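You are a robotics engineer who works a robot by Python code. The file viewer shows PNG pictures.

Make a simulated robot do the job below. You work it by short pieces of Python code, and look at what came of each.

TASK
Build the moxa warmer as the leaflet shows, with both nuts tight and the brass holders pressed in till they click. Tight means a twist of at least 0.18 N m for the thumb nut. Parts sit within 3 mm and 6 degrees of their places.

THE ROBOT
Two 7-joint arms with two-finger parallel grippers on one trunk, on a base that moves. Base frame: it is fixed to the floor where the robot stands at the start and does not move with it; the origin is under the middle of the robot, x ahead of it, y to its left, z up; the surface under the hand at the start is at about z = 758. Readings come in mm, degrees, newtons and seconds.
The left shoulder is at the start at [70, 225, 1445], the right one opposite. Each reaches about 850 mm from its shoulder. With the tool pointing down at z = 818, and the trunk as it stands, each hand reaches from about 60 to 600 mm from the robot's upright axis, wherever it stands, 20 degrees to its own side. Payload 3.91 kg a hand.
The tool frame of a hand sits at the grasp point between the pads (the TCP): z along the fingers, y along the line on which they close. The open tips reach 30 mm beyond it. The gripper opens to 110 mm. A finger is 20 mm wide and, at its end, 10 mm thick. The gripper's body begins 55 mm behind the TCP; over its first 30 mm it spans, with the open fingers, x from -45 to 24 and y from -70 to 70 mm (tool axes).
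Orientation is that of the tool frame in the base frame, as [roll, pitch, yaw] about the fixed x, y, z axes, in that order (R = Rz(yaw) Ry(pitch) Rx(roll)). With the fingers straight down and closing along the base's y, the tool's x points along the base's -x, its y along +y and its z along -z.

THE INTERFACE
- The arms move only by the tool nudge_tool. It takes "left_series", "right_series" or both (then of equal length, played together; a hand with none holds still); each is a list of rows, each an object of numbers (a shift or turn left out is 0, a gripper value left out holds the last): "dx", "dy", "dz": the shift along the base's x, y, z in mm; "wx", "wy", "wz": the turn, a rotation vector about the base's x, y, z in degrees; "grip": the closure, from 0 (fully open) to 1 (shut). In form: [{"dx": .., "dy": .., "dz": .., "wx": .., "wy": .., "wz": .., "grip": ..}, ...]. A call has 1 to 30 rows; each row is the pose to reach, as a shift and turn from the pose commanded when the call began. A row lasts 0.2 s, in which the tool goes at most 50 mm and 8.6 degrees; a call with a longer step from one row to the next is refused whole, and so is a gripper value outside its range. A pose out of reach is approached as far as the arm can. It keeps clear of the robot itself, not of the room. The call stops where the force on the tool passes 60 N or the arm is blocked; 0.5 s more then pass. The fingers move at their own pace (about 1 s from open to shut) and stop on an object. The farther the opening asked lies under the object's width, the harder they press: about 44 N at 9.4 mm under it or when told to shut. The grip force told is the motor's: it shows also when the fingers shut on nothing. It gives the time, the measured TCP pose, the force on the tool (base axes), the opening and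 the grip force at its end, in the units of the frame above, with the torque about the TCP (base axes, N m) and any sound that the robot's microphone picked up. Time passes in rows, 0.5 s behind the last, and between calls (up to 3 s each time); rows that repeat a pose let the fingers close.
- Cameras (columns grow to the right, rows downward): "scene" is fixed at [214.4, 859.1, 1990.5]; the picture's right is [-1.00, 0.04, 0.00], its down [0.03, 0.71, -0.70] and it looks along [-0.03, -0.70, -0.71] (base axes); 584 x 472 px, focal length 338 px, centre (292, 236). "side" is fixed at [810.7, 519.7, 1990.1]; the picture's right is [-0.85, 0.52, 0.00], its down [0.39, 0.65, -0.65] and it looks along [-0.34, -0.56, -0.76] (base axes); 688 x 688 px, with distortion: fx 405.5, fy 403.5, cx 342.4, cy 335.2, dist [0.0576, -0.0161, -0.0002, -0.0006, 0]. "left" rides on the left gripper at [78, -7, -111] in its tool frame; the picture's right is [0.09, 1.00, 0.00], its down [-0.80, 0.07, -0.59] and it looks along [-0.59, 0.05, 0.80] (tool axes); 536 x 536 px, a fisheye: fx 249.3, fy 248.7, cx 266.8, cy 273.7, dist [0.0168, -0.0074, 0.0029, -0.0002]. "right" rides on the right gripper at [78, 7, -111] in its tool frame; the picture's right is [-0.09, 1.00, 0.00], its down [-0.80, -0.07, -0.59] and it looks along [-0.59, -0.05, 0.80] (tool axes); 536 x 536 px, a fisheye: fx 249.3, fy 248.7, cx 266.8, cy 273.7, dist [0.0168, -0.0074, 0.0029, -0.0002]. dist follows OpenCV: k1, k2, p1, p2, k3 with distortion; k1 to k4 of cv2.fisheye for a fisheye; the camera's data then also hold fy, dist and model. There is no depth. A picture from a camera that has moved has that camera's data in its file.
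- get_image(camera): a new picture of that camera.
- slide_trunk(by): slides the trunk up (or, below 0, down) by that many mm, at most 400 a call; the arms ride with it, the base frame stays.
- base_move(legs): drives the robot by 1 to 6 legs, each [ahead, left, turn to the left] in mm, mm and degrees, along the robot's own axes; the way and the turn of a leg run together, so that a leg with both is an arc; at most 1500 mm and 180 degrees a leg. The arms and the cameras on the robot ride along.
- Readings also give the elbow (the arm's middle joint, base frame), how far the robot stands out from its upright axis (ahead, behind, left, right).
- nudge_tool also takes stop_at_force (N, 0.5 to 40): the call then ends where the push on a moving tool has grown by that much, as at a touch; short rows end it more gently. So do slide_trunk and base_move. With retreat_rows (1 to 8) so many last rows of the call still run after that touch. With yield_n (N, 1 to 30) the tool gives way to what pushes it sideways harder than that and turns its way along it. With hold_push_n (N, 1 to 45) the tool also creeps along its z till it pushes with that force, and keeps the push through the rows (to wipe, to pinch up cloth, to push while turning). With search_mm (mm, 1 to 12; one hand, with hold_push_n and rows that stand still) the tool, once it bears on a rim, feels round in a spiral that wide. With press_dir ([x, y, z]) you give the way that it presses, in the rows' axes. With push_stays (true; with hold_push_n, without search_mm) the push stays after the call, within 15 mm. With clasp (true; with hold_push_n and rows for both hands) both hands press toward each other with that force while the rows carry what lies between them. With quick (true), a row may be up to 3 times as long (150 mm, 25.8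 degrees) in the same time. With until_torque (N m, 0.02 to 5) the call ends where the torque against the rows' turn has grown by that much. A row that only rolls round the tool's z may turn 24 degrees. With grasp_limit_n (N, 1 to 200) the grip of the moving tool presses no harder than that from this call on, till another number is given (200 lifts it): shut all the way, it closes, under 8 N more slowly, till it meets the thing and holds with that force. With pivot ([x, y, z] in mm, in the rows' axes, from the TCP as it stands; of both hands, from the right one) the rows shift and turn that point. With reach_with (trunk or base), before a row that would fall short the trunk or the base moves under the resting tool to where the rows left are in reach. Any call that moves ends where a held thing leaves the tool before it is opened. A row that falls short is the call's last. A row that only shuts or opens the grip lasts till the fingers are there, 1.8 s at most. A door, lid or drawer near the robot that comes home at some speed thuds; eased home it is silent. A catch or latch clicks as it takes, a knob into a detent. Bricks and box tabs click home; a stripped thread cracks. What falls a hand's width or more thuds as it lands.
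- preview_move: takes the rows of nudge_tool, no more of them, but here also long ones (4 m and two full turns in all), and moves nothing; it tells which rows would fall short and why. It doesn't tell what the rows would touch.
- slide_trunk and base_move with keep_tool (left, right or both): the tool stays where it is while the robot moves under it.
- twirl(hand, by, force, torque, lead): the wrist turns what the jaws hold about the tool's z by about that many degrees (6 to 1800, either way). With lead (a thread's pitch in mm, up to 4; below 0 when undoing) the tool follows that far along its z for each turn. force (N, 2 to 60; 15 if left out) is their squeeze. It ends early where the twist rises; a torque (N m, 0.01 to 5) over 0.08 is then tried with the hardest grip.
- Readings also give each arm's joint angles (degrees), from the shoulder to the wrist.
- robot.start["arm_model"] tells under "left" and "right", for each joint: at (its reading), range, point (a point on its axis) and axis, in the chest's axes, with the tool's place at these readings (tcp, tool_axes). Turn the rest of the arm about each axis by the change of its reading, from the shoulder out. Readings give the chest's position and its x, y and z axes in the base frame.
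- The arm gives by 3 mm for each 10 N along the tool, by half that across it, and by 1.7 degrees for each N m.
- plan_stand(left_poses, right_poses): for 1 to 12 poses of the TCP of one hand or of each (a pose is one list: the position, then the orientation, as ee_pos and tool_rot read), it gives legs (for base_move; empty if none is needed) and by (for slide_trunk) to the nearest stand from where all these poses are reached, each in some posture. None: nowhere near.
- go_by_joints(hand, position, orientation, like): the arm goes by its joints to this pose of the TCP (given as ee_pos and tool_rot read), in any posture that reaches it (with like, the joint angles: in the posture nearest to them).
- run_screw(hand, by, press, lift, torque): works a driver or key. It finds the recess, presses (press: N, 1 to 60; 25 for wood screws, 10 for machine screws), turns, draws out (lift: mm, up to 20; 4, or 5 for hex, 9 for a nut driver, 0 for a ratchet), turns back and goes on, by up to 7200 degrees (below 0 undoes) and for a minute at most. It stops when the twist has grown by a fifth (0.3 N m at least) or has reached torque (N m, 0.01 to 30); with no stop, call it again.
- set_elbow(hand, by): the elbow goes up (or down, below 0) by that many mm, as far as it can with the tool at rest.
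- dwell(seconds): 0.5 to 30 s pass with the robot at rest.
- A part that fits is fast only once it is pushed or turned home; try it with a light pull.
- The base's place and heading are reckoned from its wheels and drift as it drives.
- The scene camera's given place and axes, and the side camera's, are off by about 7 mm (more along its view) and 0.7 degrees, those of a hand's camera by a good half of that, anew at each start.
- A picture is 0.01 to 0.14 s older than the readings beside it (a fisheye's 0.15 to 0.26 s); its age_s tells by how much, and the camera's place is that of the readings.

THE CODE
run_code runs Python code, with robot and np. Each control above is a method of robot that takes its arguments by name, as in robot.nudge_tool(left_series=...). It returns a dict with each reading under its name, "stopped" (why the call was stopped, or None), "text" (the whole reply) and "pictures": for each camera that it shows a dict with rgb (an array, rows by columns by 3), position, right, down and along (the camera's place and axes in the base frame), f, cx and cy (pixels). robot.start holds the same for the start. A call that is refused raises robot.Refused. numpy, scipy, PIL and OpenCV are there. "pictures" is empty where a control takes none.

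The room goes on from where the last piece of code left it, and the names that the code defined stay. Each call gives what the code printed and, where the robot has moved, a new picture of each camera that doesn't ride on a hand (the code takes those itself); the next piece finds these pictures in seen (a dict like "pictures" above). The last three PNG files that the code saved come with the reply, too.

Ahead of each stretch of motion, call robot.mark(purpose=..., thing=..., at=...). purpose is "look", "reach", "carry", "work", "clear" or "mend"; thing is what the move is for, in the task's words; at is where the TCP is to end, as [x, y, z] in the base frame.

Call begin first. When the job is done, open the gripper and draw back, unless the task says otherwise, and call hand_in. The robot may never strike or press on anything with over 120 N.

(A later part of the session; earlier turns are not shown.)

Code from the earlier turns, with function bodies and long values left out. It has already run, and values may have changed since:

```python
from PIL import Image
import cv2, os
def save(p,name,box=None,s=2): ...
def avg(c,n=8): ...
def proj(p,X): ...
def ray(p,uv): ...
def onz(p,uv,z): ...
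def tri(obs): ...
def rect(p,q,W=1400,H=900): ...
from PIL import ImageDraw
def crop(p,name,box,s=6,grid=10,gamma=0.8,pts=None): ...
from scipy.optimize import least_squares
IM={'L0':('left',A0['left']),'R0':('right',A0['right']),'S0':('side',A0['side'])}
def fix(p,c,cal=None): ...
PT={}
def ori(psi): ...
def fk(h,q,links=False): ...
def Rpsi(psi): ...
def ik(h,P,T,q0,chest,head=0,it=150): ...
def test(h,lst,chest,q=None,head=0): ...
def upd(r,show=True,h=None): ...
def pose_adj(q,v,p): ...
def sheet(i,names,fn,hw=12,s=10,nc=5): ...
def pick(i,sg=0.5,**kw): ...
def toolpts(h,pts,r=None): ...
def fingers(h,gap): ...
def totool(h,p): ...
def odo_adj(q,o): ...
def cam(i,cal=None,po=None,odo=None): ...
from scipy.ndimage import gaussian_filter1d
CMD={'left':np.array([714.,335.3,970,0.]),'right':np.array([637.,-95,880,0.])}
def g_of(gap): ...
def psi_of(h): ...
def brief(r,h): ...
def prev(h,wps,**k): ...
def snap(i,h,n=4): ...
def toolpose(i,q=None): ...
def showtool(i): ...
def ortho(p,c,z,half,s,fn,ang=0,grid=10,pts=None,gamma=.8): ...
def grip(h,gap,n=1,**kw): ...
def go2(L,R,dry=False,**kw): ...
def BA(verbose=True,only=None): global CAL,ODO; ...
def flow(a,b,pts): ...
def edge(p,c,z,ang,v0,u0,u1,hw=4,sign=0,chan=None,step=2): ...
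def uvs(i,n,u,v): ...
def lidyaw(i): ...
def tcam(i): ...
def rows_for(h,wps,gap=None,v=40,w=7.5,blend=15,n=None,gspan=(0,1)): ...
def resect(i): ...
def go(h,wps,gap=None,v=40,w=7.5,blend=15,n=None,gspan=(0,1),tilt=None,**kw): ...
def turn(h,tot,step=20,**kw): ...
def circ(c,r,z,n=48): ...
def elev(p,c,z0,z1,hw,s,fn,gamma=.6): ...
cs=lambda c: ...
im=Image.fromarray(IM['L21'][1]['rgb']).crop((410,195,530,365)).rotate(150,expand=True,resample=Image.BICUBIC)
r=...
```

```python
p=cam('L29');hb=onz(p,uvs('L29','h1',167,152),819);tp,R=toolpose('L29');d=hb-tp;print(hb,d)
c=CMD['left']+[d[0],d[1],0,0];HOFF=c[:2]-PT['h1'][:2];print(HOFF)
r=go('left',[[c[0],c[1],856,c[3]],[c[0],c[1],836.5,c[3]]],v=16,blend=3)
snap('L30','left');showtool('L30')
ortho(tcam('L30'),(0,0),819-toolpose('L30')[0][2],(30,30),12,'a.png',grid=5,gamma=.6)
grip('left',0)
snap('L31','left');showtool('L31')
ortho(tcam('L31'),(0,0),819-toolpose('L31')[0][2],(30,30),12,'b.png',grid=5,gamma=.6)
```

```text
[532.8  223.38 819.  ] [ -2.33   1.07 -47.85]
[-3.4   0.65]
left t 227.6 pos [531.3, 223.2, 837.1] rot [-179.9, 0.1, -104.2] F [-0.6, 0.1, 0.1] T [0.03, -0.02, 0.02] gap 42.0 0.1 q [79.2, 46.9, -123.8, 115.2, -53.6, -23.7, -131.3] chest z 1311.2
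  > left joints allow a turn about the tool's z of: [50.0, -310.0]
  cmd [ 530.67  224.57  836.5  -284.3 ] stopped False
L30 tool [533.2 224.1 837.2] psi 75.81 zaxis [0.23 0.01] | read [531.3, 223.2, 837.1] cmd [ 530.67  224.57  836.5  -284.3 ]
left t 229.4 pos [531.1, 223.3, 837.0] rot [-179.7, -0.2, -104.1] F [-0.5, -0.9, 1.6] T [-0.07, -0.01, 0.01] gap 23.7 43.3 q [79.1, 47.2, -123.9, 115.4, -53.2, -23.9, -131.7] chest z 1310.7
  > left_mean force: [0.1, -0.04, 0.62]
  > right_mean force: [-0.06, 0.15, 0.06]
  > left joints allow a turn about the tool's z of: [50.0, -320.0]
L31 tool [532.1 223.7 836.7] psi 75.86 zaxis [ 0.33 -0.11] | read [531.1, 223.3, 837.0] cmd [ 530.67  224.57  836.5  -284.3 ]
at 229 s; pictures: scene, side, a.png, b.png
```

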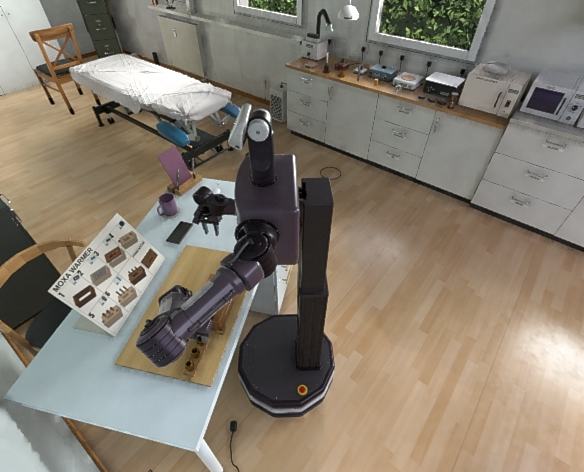

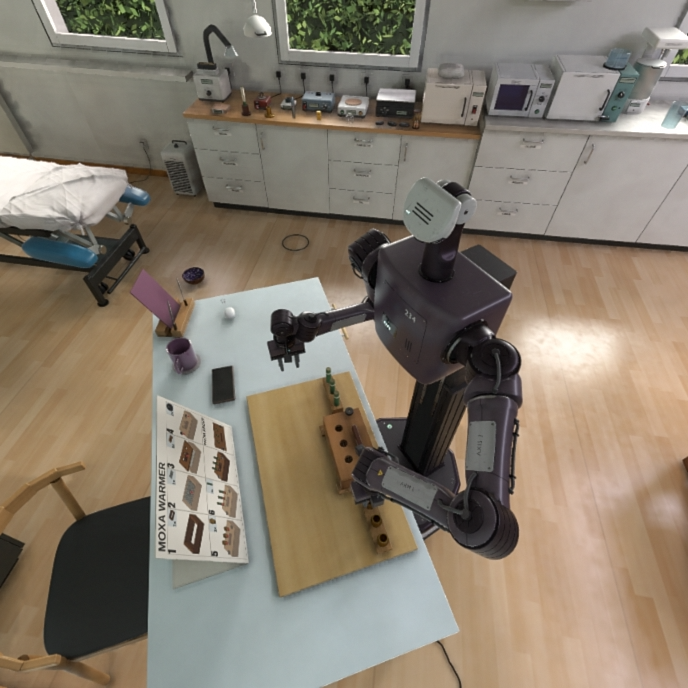

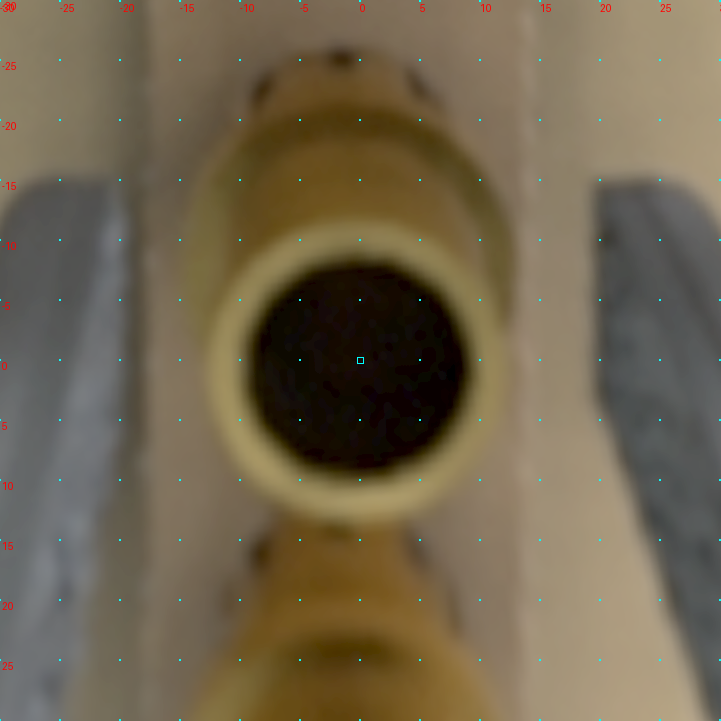

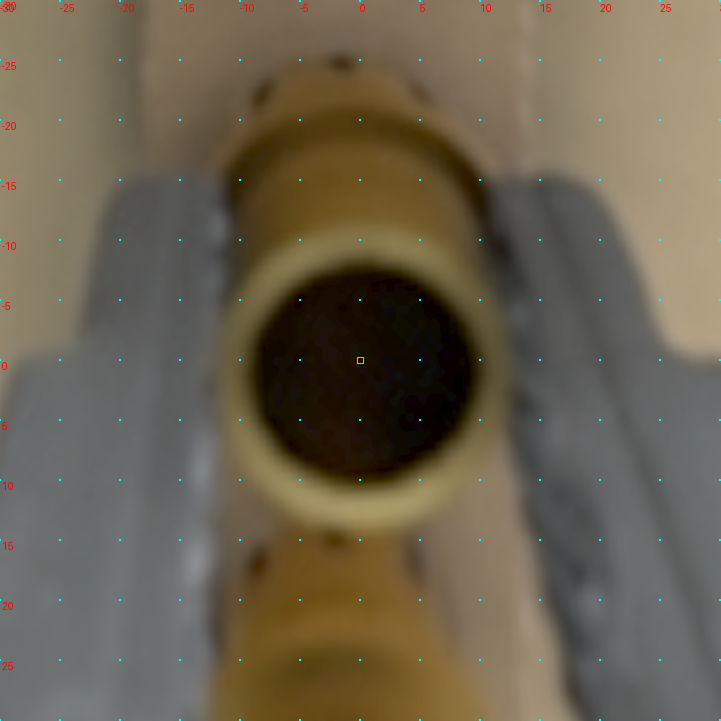

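```python
robot.mark(purpose='carry',thing='first brass holder',at=[505,3,886])
FW=np.array([.247,.969]);LT=np.array([-.969,.247])
c=CMD['left'];tgt=PT['Plb1'][:2]-1.2*FW-.3*LT;e=tgt+[-1.8,0]
r=go('left',[[c[0],c[1],952,c[3]],[e[0],e[1],952,c[3]],[e[0],e[1],930,c[3]]],blend=9,v=36)
save(snap('L32','left'),'a.png')
sheet('L32','Plb1 Plb3 Plc_nm Plc_fm N_m k3 k2 mat_fm'.split(),'b.png',nc=4,hw=26,s=6);showtool('L32')
ortho(tcam('L32'),(0,0),-18,(40,30),12,'c.png',grid=5,gamma=.6)
```

```text
left t 233.1 pos [503.9, 0.1, 931.2] rot [-179.7, 0.1, -104.3] F [-0.4, -1.1, -0.8] T [0.01, 0.02, 0.02] gap 23.7 43.4 q [90.3, 2.7, -113.4, 111.6, -68.1, -8.6, -87.0] chest z 1310.2
  > left joints allow a turn about the tool's z of: [100.0, -260.0]
  cmd [ 503.14    1.93  930.   -284.3 ] stopped False
L32 tool [503.8  -0.4 931.1] psi 75.82 zaxis [0.39 0.04] | read [503.9, 0.1, 931.2] cmd [ 503.14    1.93  930.   -284.3 ]
at 233 s; pictures: scene, side, a.png, b.png, c.png
```

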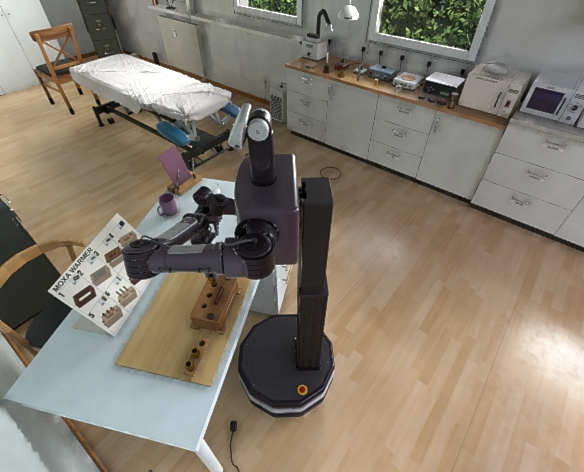

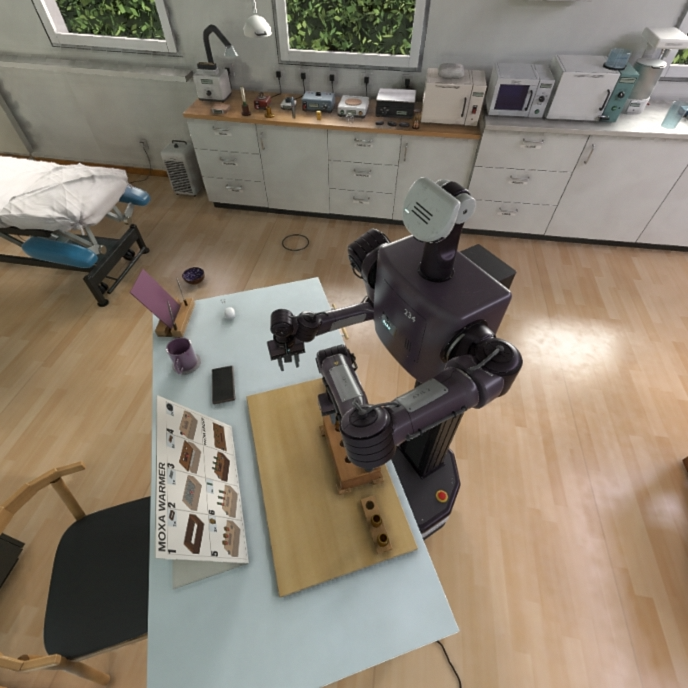

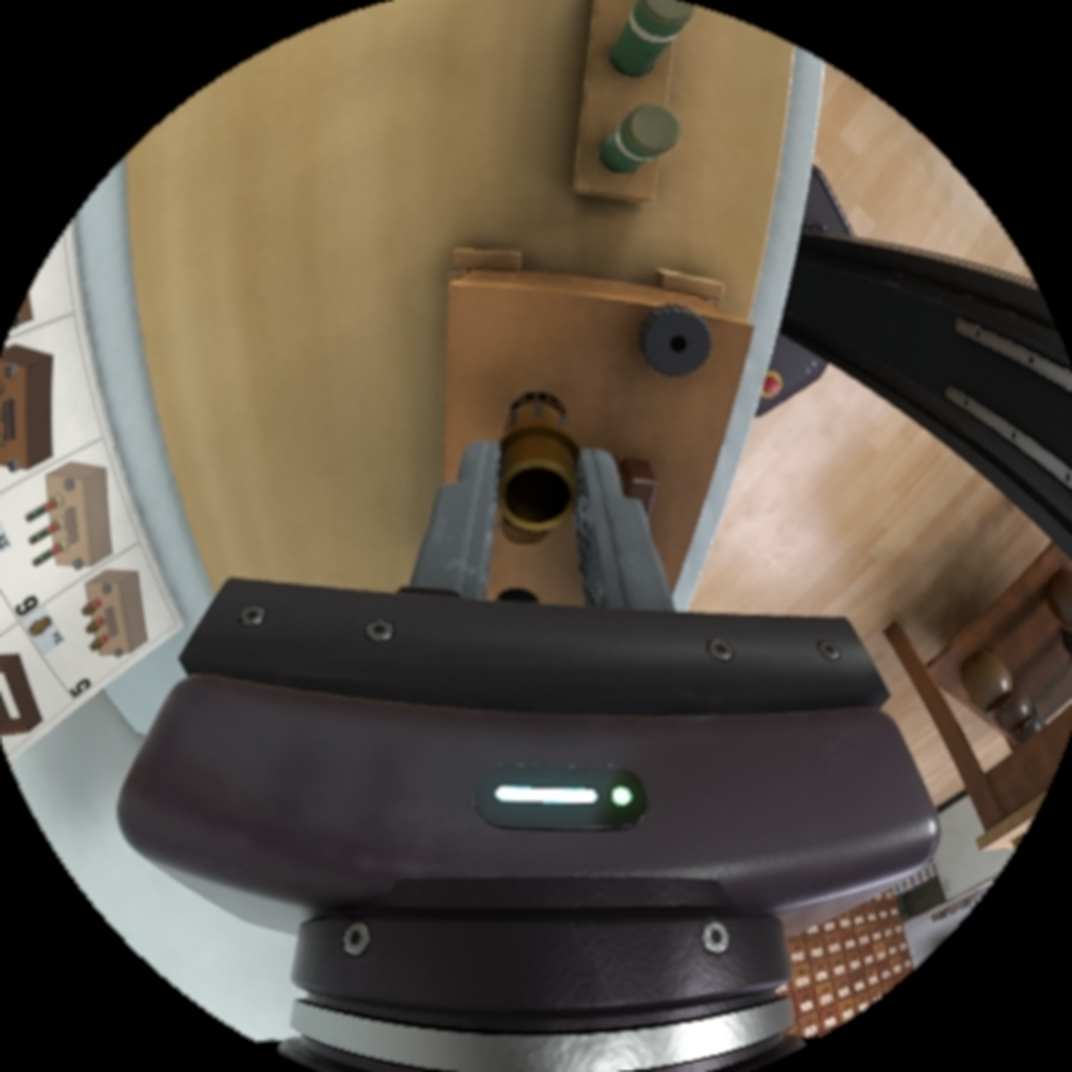

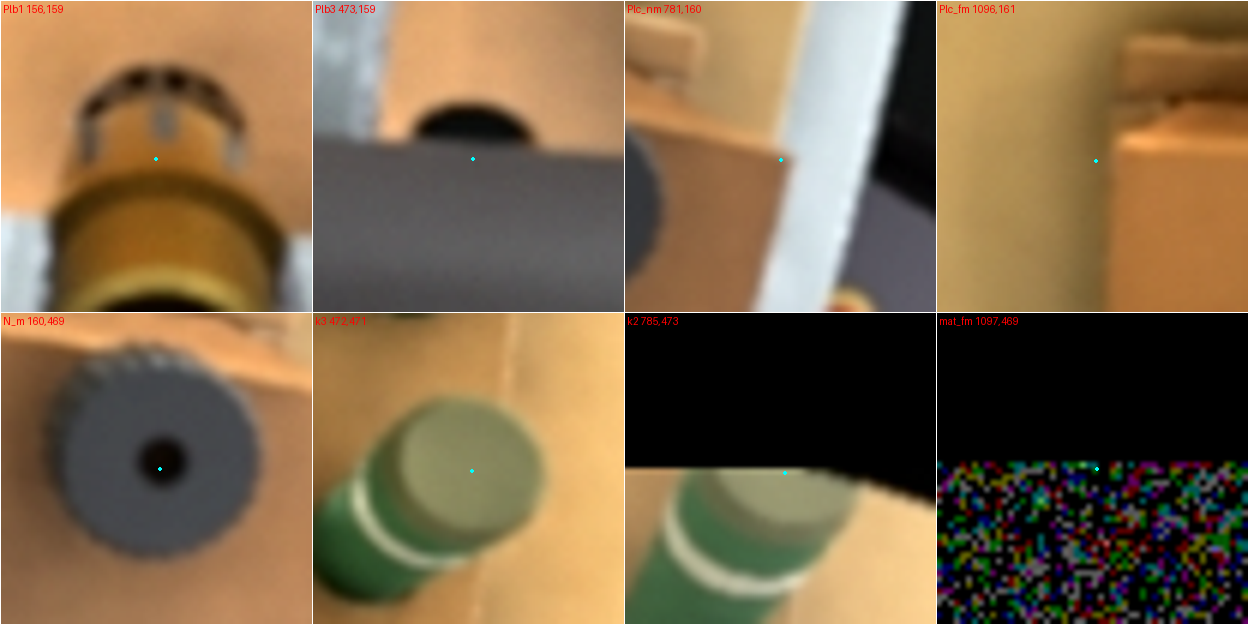

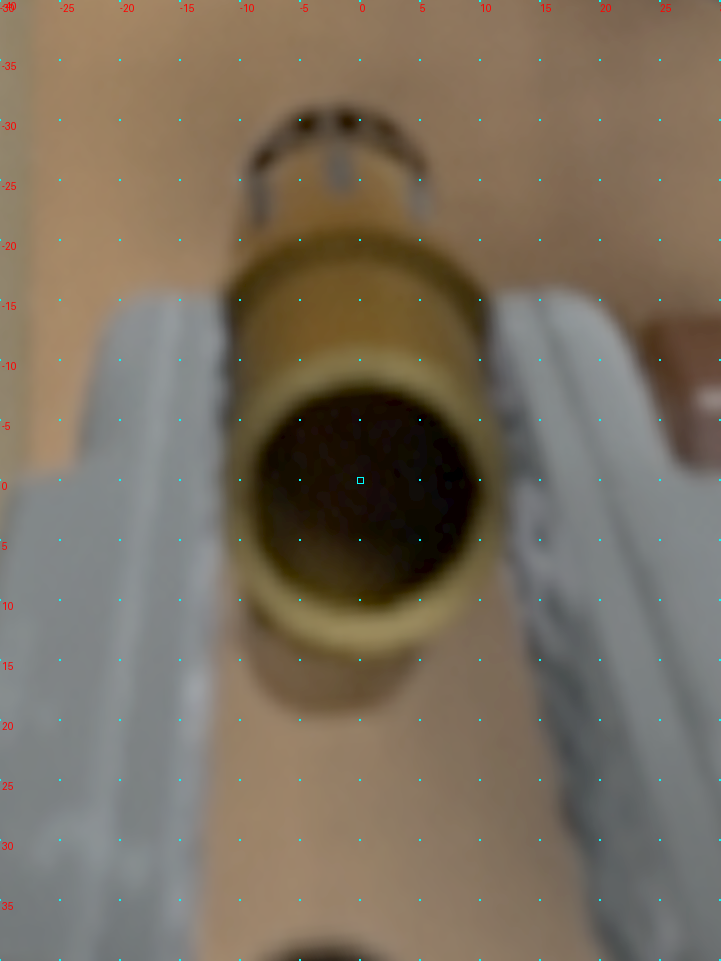

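```python
def fitcirc(p,c,z,r,a0,a1,hw=3,fixr=True,sign=1,n=40,it=3):
    c=np.array(c[:2],float)
    for k in range(it):
        a=np.radians(np.linspace(a0,a1,n));rs=np.arange(r-hw,r+hw,.05)
        X=np.stack([c[0]+np.outer(rs,np.cos(a)),c[1]+np.outer(rs,np.sin(a)),np.full((len(rs),n),z)],-1)
        uv=proj(p,X).astype(np.float32);im=cv2.remap(p['rgb'].astype(np.float32),uv[...,0],uv[...,1],cv2.INTER_CUBIC)[...,0]
        g=gaussian_filter1d(im,6,axis=0,order=1,mode='nearest')*sign
        rr=rs[g.argmax(0)];E=c+np.stack([rr*np.cos(a),rr*np.sin(a)],1)
        s=least_squares(lambda v:np.linalg.norm(E-v[:2],axis=1)-(r if fixr else v[2]),np.r_[c,r],loss='soft_l1',f_scale=.2)
        c=s.x[:2];hw=max(1.3,hw*.7)
        if not fixr: r=s.x[2]
    return np.r_[c,r,np.sqrt(np.mean(s.fun**2))]
print('hole radius',fitcirc(cam('L27'),PT['Plb1'],850.3,12.2,0,360,fixr=False),fitcirc(cam('L25'),PT['Plb1'],850.3,12.2,0,360,fixr=False))
def holder_off(i,hole,ztop):
    p=cam(i);hc=fitcirc(p,PT[hole],850.3,12.15,255.7-65,255.7+65)
    o=fitcirc(tcam(i),(1,0),ztop,9.4,0,360,hw=2,fixr=False)
    tp,R=toolpose(i);foot=tp+R@np.array([-o[0],o[1],-ztop+49])
    print('hole',hc,'in hand',o,'foot',foot);return hc[:2]-foot[:2]
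d=holder_off('L32','Plb1',-17.9);print(d)
```

```text
hole radius [505.73   1.91  12.17   0.39] [505.36   2.82  12.06   0.29]
hole [504.16   1.93  12.15   0.18] in hand [1.39 0.28 9.68 0.14] foot [504.29   1.05 864.16]
[-0.12  0.88]
at 233 s; pictures: none, as the robot has not moved
```

```python
c=CMD['left']+[d[0],d[1],0,0]
r=go('left',[c+[0,0,-6,0],c+[0,0,-48,0]],v=4,blend=0,stop_at_force=7)
snap('L33','left');ortho(tcam('L33'),(0,0),-18,(40,30),12,'c.png',grid=5,gamma=.6)
```

```text
left t 236.5 pos [502.6, 1.4, 889.6] rot [-179.9, 0.0, -104.3] F [0.3, -0.8, -1.0] T [-0.02, 0.17, 0.04] gap 23.7 43.7 q [85.7, 1.7, -118.1, 106.8, -63.9, -12.2, -90.7] chest z 1310.1
  > left joints allow a turn about the tool's z of: [90.0, -270.0]
  > heard: snap
  > stopped in row 14 (left hand): the force on the tool changed by as much as was asked; the commanded pose now lies on the row's line, as far along as the tool got
  cmd [ 503.02    2.81  889.6  -284.3 ] stopped True
at 236 s; pictures: scene, side, c.png
```

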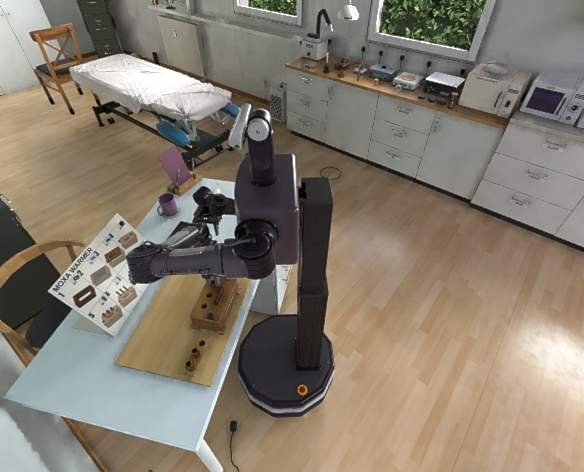

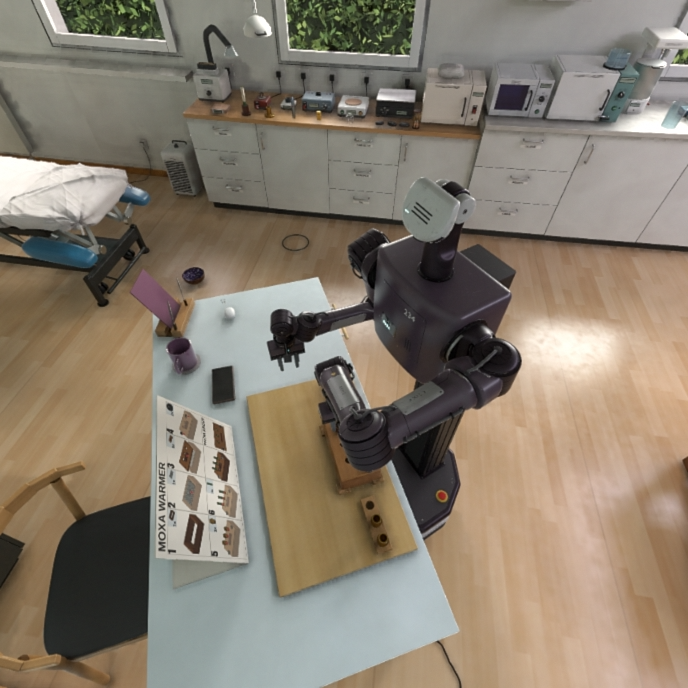

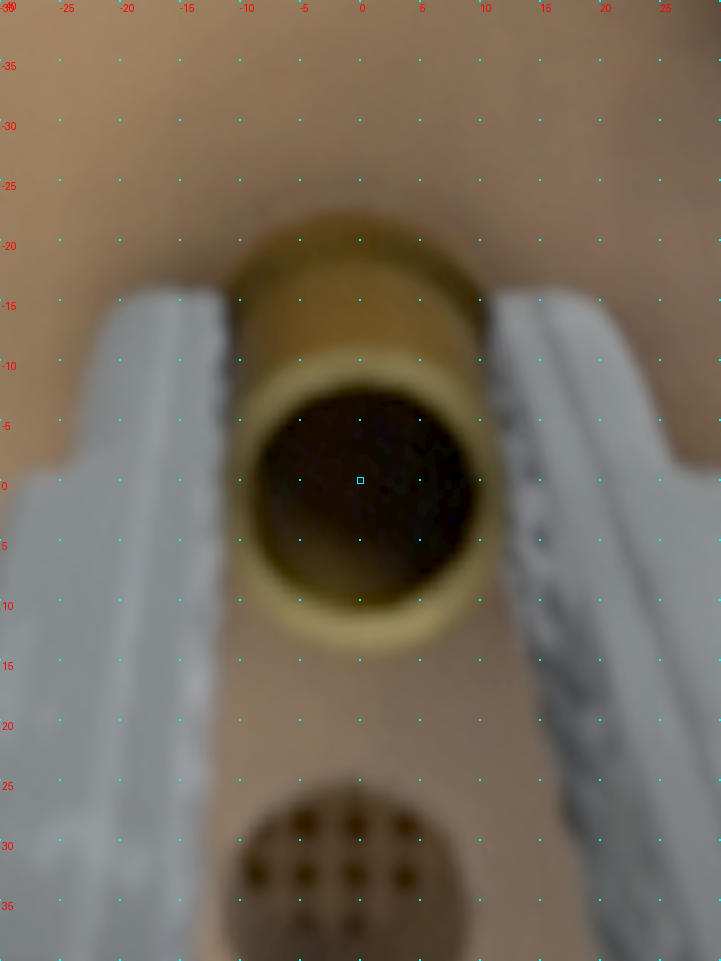

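```python
robot.mark(purpose='work',thing='first brass holder',at=[505,3,889])
r=go('left',[CMD['left']+[0,0,-7,0]],v=1.5,blend=0,stop_at_force=16)
r=go('left',[CMD['left']+[0,0,5,0]],v=1,blend=0,stop_at_force=4)
```

```text
left t 238.2 pos [502.8, 1.5, 889.6] rot [-179.8, -0.1, -104.3] F [-0.1, -3.0, -1.4] T [-0.04, 0.02, 0.01] gap 23.7 43.5 q [85.7, 1.8, -118.1, 106.9, -63.9, -12.4, -90.8] chest z 1311.1
  > left joints allow a turn about the tool's z of: [90.0, -270.0]
  > stopped in row 6 (left hand): the force on the tool changed by as much as was asked; the commanded pose now lies on the row's line, as far along as the tool got
  cmd [ 503.02    2.81  889.6  -284.3 ] stopped True
left t 239.8 pos [503.3, 1.5, 889.1] rot [-180.0, -0.3, -104.1] F [0.4, -2.9, -2.0] T [0.13, 0.02, 0.02] gap 23.7 44.2 q [85.8, 2.2, -118.0, 107.2, -63.7, -12.4, -90.9] chest z 1311.3
  > left joints allow a turn about the tool's z of: [90.0, -270.0]
  > stopped in row 6 (left hand): the force on the tool changed by as much as was asked; the commanded pose now lies on the row's line, as far along as the tool got
  cmd [ 503.02    2.81  889.1  -284.3 ] stopped True
at 240 s; pictures: scene, side
```

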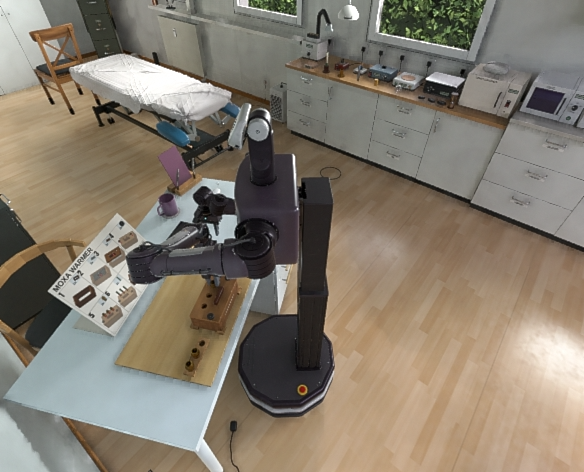

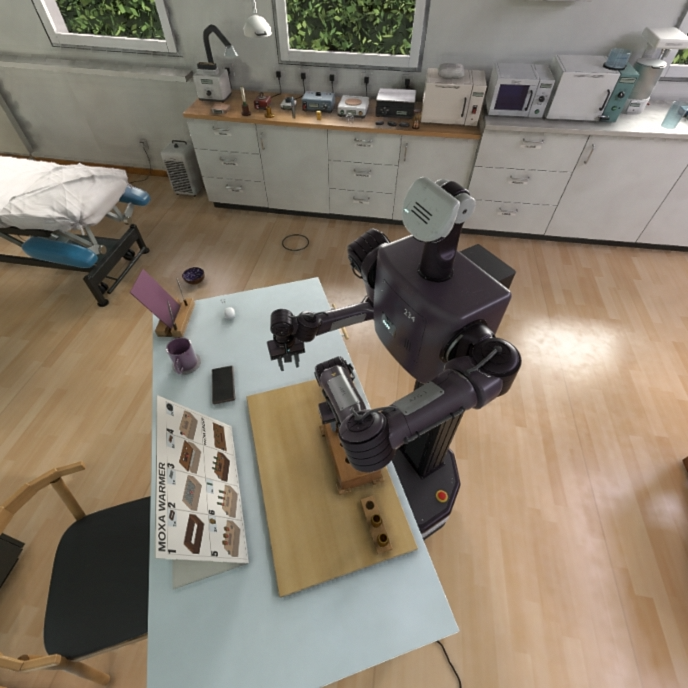

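```python
def to_holder(n,name,i):
    robot.mark(purpose='clear',thing='brass holder',at=[float(CMD['left'][0]),float(CMD['left'][1]),925])
    grip('left',41)
    c=CMD['left'];e=PT[n][:2]+HOFF+0.8*FW
    robot.mark(purpose='reach',thing=name,at=[float(PT[n][0]),float(PT[n][1]),836])
    r=go('left',[[c[0],c[1],925,c[3]],[e[0]-4,e[1]-16,920,c[3]],[e[0],e[1],866,c[3]]],blend=8)
    save(snap(i,'left'),'a.png');showtool(i)
    f=fitcirc(cam(i),PT[n],819,9.6,0,360,hw=3.5);tp,R=toolpose(i);d=f[:2]-tp[:2];print(f,d)
    ortho(cam(i),f,819,20,12,'b.png',grid=5,gamma=.6,ang=75.7)
    return d
d=to_holder('h2','second brass holder','L34')
```

```text
left t 240.8 pos [502.0, 3.1, 890.6] rot [-179.6, 0.1, -104.2] F [-1.2, 0.5, 0.3] T [0.02, 0.01, 0.0] gap 41.3 0.1 q [85.9, 2.0, -118.0, 107.5, -64.1, -12.7, -90.3] chest z 1311.1
  > left_mean force: [0.09, -1.33, -0.81]
  > right_mean force: [-0.03, -0.04, 0.34]
  > left joints allow a turn about the tool's z of: [90.0, -270.0]
left t 244.2 pos [543.7, 272.7, 864.2] rot [-179.5, 0.1, -104.2] F [-0.2, 0.3, -1.3] T [0.0, 0.0, 0.01] gap 41.3 0.1 q [85.3, 58.0, -124.7, 118.6, -55.4, -20.1, -139.0] chest z 1307.7
  > left joints allow a turn about the tool's z of: [40.0, -320.0]
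  cmd [ 543.08  273.75  866.   -284.3 ] stopped False
L34 tool [544.9 272.5 866.3] psi 75.92 zaxis [ 0.46 -0.13] | read [543.7, 272.7, 864.2] cmd [ 543.08  273.75  866.   -284.3 ]
[547.75 272.11   9.6    0.21] [ 2.8  -0.35]
at 244 s; pictures: scene, side, a.png, b.png
```

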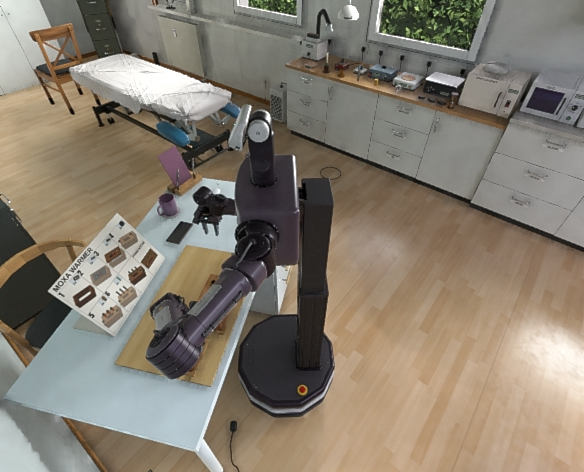

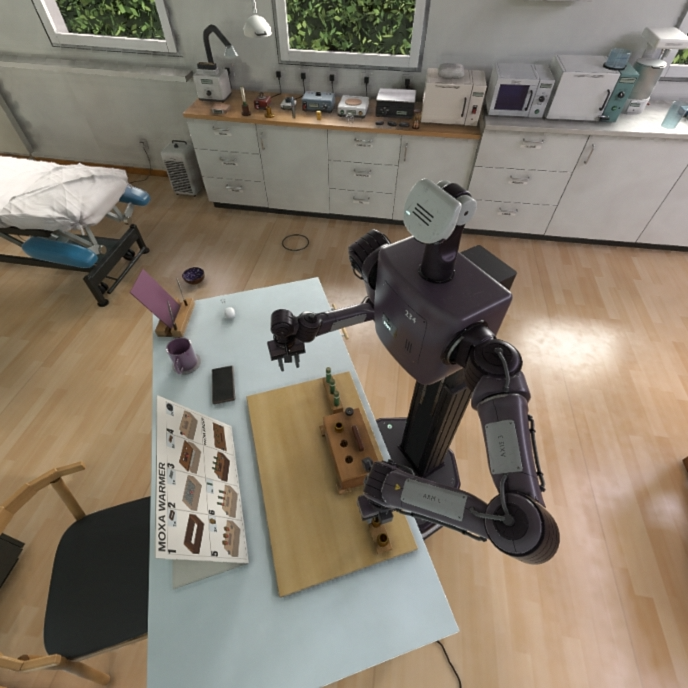

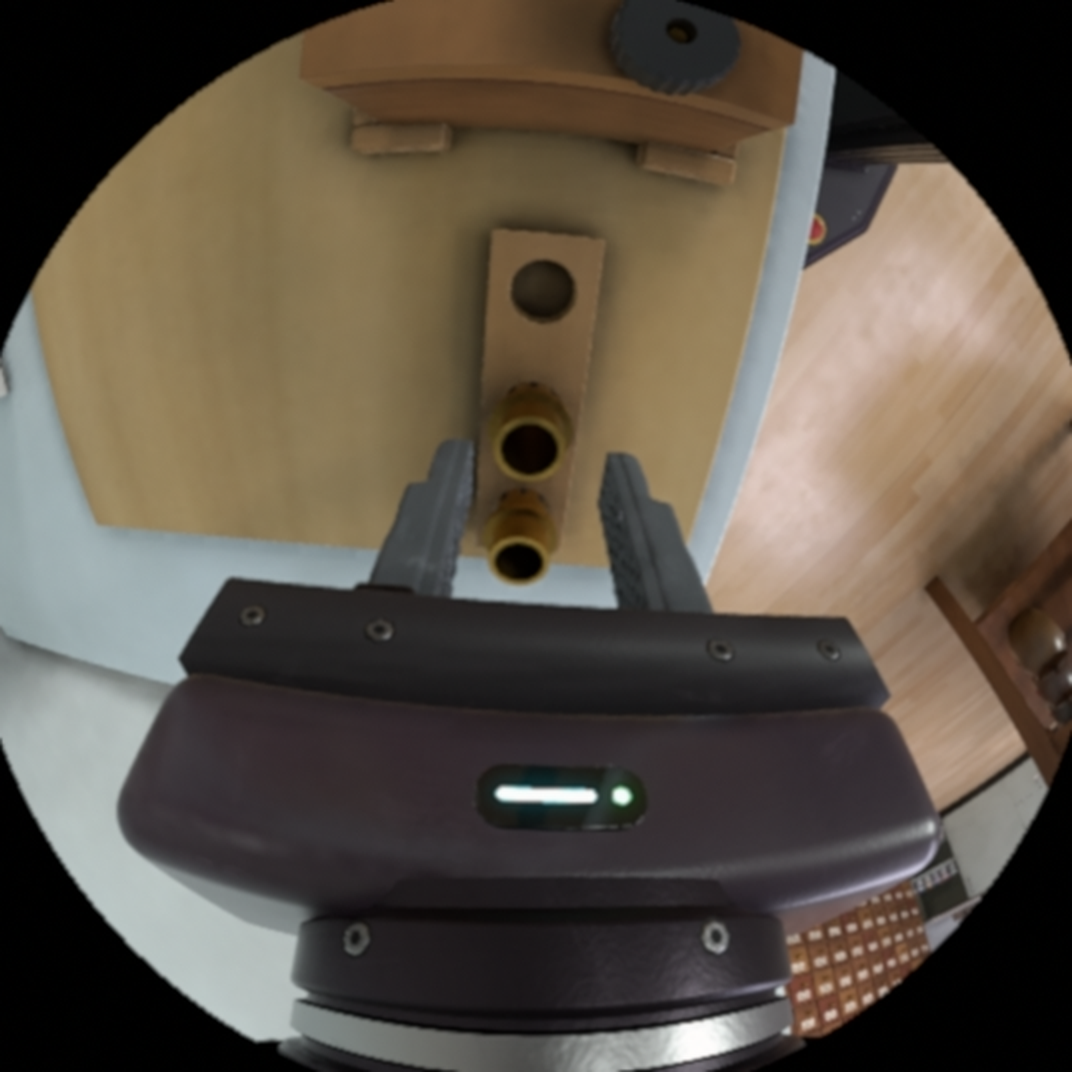

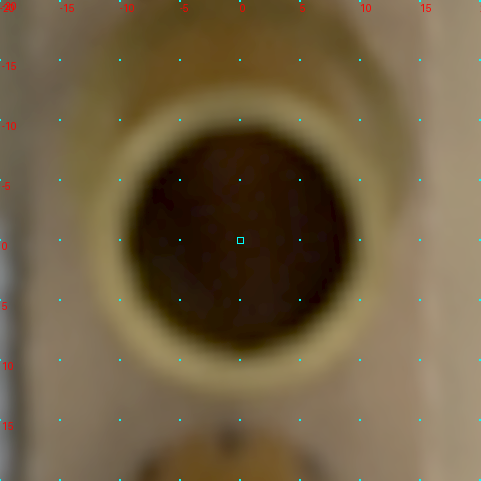

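```python
def take_holder(d,hole,name,i,tilt=None,off=(-1.8,.9)):
    c=CMD['left']+[d[0],d[1],0,0]
    r=go('left',[[c[0],c[1],855,c[3]],[c[0],c[1],837,c[3]]],v=16,blend=3,tilt=tilt)
    r=grip('left',0)
    assert 22<r['left_finger_gap']<25.5
    snap(i+'a','left');showtool(i+'a');zt=819-(toolpose(i+'a')[0][2]+r['left_ee_pos'][2])/2
    o=fitcirc(tcam(i+'a'),(0,0),zt,9.6,0,360,hw=3,fixr=False);print('in hand',o,zt)
    robot.mark(purpose='carry',thing=name,at=[float(PT[hole][0]),float(PT[hole][1]),889])
    e=PT[hole][:2]-o[0]*FW-o[1]*LT+off
    r=go('left',[[c[0],c[1],895,c[3]],[c[0]-12,c[1]-45,952,c[3]],[e[0],e[1],952,c[3]],[e[0],e[1],931,c[3]]],blend=8,v=36)
    snap(i,'left');showtool(i);ortho(tcam(i),(0,0),zt,(70,40),8,'c.png',grid=10,gamma=.6)
    d=holder_off(i,hole,zt);print(d);return d
d=take_holder(d,'Plb2','second brass holder','L35',tilt=(0,.3))
```

```text
left t 245.3 pos [545.0, 271.9, 836.9] rot [-179.8, -0.1, -104.1] F [-0.2, 0.1, -0.3] T [0.01, 0.0, -0.02] gap 41.3 0.0 q [81.6, 55.6, -125.4, 114.2, -51.5, -20.8, -141.2] chest z 1307.7
  > left joints allow a turn about the tool's z of: [30.0, -320.0]
  cmd [ 545.89  273.4   837.   -284.3 ] stopped False
left t 246.1 pos [545.3, 272.1, 836.5] rot [-179.9, -0.1, -104.1] F [0.0, 0.1, 0.2] T [-0.02, -0.05, -0.04] gap 24.0 44.4 q [81.6, 55.5, -125.4, 114.0, -51.4, -20.7, -141.3] chest z 1307.7
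  > left_mean force: [-0.08, -0.25, 0.16]
  > right_mean force: [0.45, 0.07, -0.09]
  > left joints allow a turn about the tool's z of: [30.0, -320.0]
L35a tool [545.4 273.2 837.5] psi 75.93 zaxis [ 0.16 -0.11] | read [545.3, 272.1, 836.5] cmd [ 545.89  273.4   837.   -284.3 ]
in hand [0.3  0.08 9.66 0.12] -17.995544787163908
left t 249.4 pos [518.4, 54.0, 932.1] rot [-179.8, -0.2, -104.3] F [-0.5, 0.5, -0.6] T [0.0, 0.01, -0.01] gap 24.0 44.1 q [89.1, 14.9, -113.3, 117.2, -69.1, -11.7, -93.8] chest z 1312.8
  > left joints allow a turn about the tool's z of: [100.0, -270.0]
  cmd [ 516.37   54.05  931.   -284.3 ] stopped False
L35 tool [519.3  54.5 933.2] psi 75.97 zaxis [ 0.27 -0.17] | read [518.4, 54.0, 932.1] cmd [ 516.37   54.05  931.   -284.3 ]
hole [518.39  54.76  12.15   0.34] in hand [0.27 0.11 9.64 0.1 ] foot [519.6   54.59 866.23]
[-1.22  0.16]
at 249 s; pictures: scene, side, c.png
```

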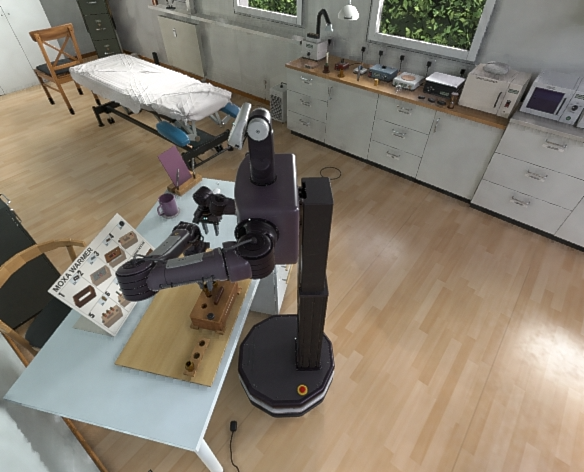

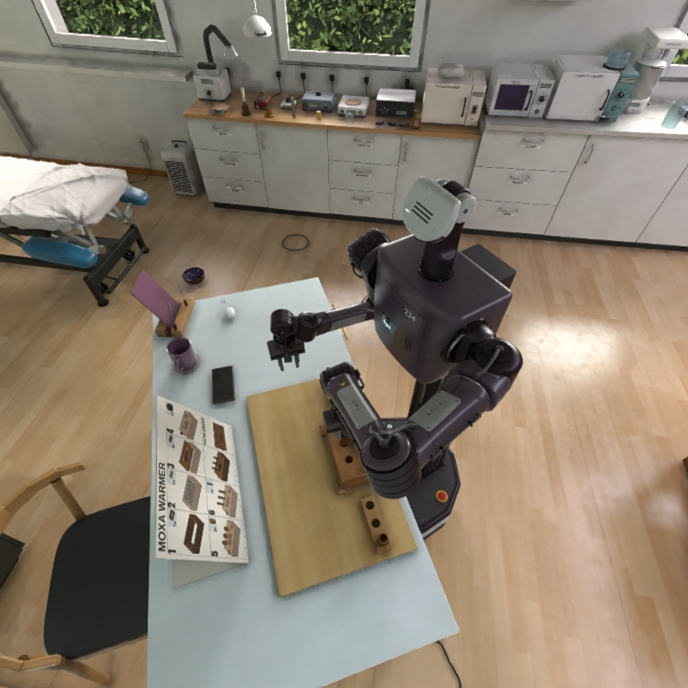

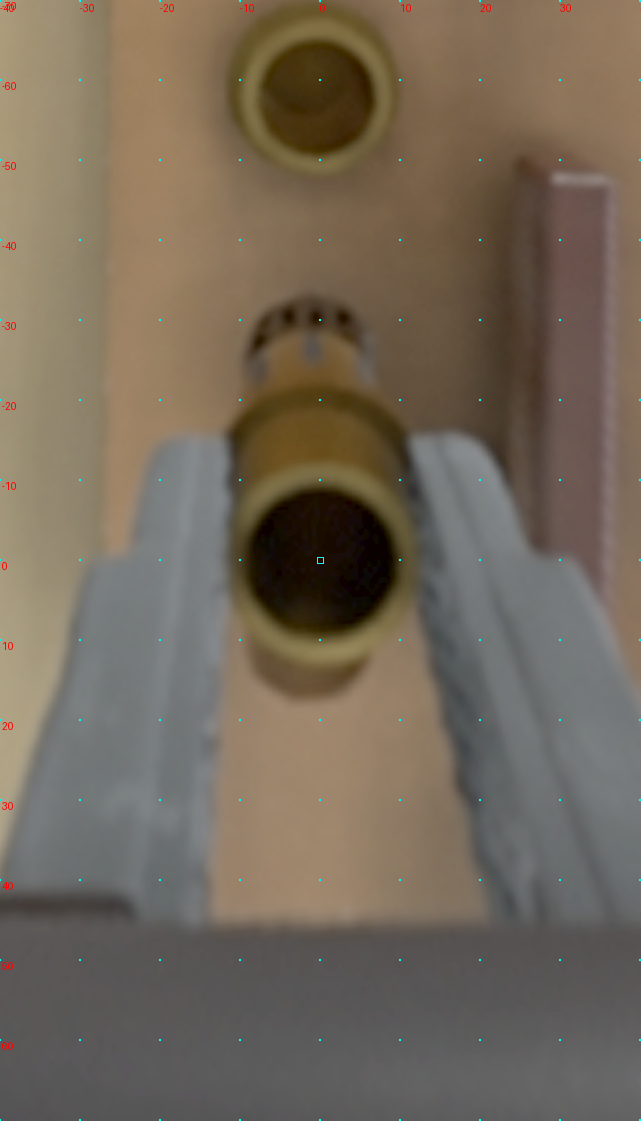

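```python
def seat_holder(d,name):
    c=CMD['left']+[d[0],d[1],0,0]
    robot.mark(purpose='work',thing=name,at=[float(c[0]),float(c[1]),889])
    r=go('left',[c+[0,0,-6,0],[c[0],c[1],880,c[3]]],v=4,blend=0,stop_at_force=14)
    if 'snap' in r['text'] and r['left_ee_pos'][2]<893:
        r=go('left',[CMD['left']+[0,0,5,0]],v=1,blend=0,stop_at_force=3)
    return r
r=seat_holder(d,'second brass holder')
snap('L36','left');ortho(tcam('L36'),(0,0),-18,(70,40),8,'c.png',grid=10,gamma=.6)
```

```text
left t 252.9 pos [516.0, 53.0, 888.8] rot [-179.4, -0.2, -104.1] F [2.3, -3.4, -1.7] T [-0.03, 0.02, 0.0] gap 24.0 44.4 q [84.1, 13.5, -117.5, 112.3, -64.7, -16.7, -97.5] chest z 1312.1
  > left joints allow a turn about the tool's z of: [90.0, -270.0]
  > heard: snap
  > stopped in row 15 (left hand): the force on the tool changed by as much as was asked; the commanded pose now lies on the row's line, as far along as the tool got
  cmd [ 515.16   54.21  888.8  -284.3 ] stopped True
left t 254.2 pos [516.1, 53.1, 888.8] rot [-179.5, -0.2, -104.1] F [-0.2, -3.3, -1.3] T [-0.08, 0.03, -0.02] gap 24.0 44.3 q [84.1, 13.5, -117.4, 112.1, -64.7, -16.4, -97.7] chest z 1312.3
  > left joints allow a turn about the tool's z of: [90.0, -270.0]
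  > stopped in row 4 (left hand): the force on the tool changed by as much as was asked; the commanded pose now lies on the row's line, as far along as the tool got
  cmd [ 515.16   54.21  888.8  -284.3 ] stopped True
at 254 s; pictures: scene, side, c.png
```

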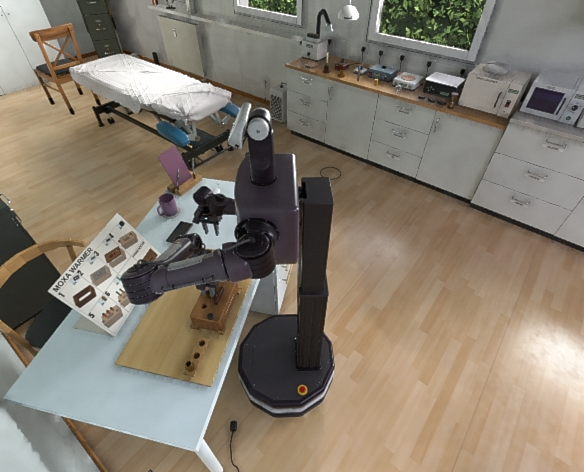

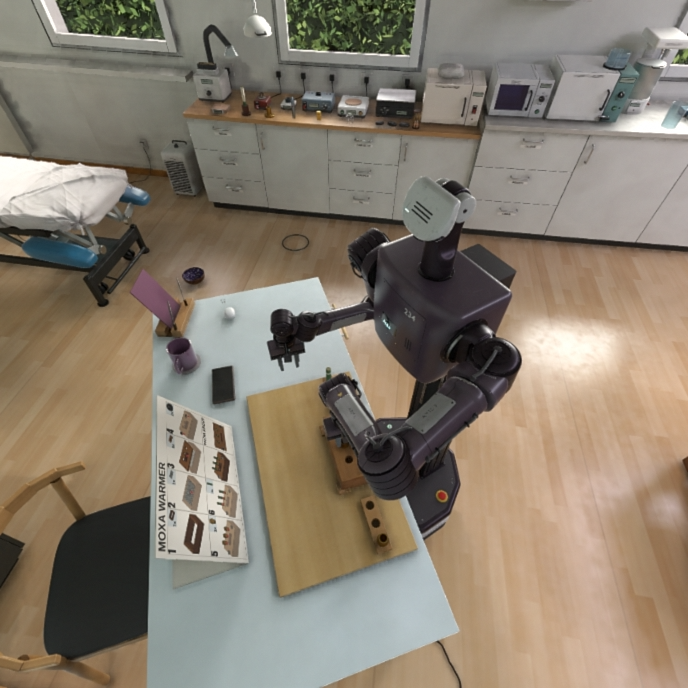

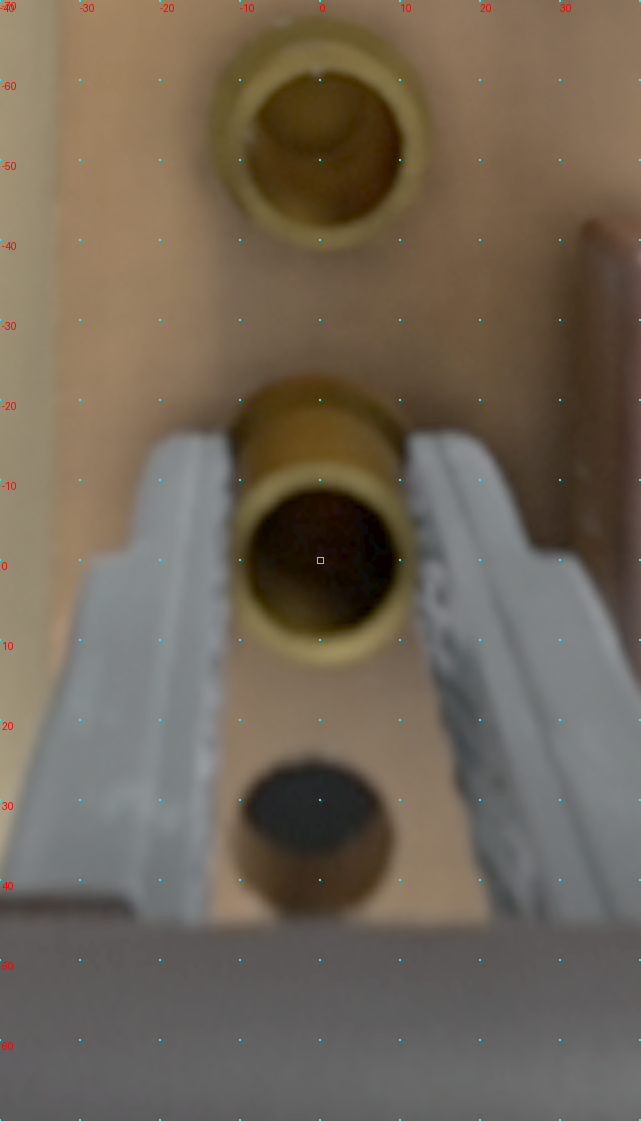

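```python
HOFF=np.array([-1.5,.4])
d=to_holder('h3','third brass holder','L37')
```

```text
left t 255.2 pos [515.7, 54.3, 889.6] rot [-179.8, 0.1, -104.1] F [0.6, -0.2, 0.4] T [-0.01, -0.02, 0.0] gap 40.8 0.0 q [84.2, 13.6, -117.5, 112.3, -64.9, -16.2, -97.6] chest z 1312.2
  > left_mean force: [0.48, -2.04, -0.38]
  > right_mean force: [0.13, 0.21, -0.18]
  > left joints allow a turn about the tool's z of: [90.0, -270.0]
left t 258.7 pos [557.8, 322.3, 865.9] rot [-179.7, 0.0, -104.1] F [0.8, 0.6, 0.2] T [-0.01, -0.01, 0.01] gap 40.8 0.1 q [85.4, 65.1, -124.0, 114.3, -54.7, -16.7, -149.7] chest z 1312.9
  > left joints allow a turn about the tool's z of: [20.0, -320.0]
  cmd [ 557.36  322.02  866.   -284.3 ] stopped False
L37 tool [559.8 321.9 865. ] psi 75.84 zaxis [ 0.12 -0.17] | read [557.8, 322.3, 865.9] cmd [ 557.36  322.02  866.   -284.3 ]
[558.44 320.12   9.6    0.12] [-1.35 -1.75]
at 259 s; pictures: scene, side, a.png, b.png
```

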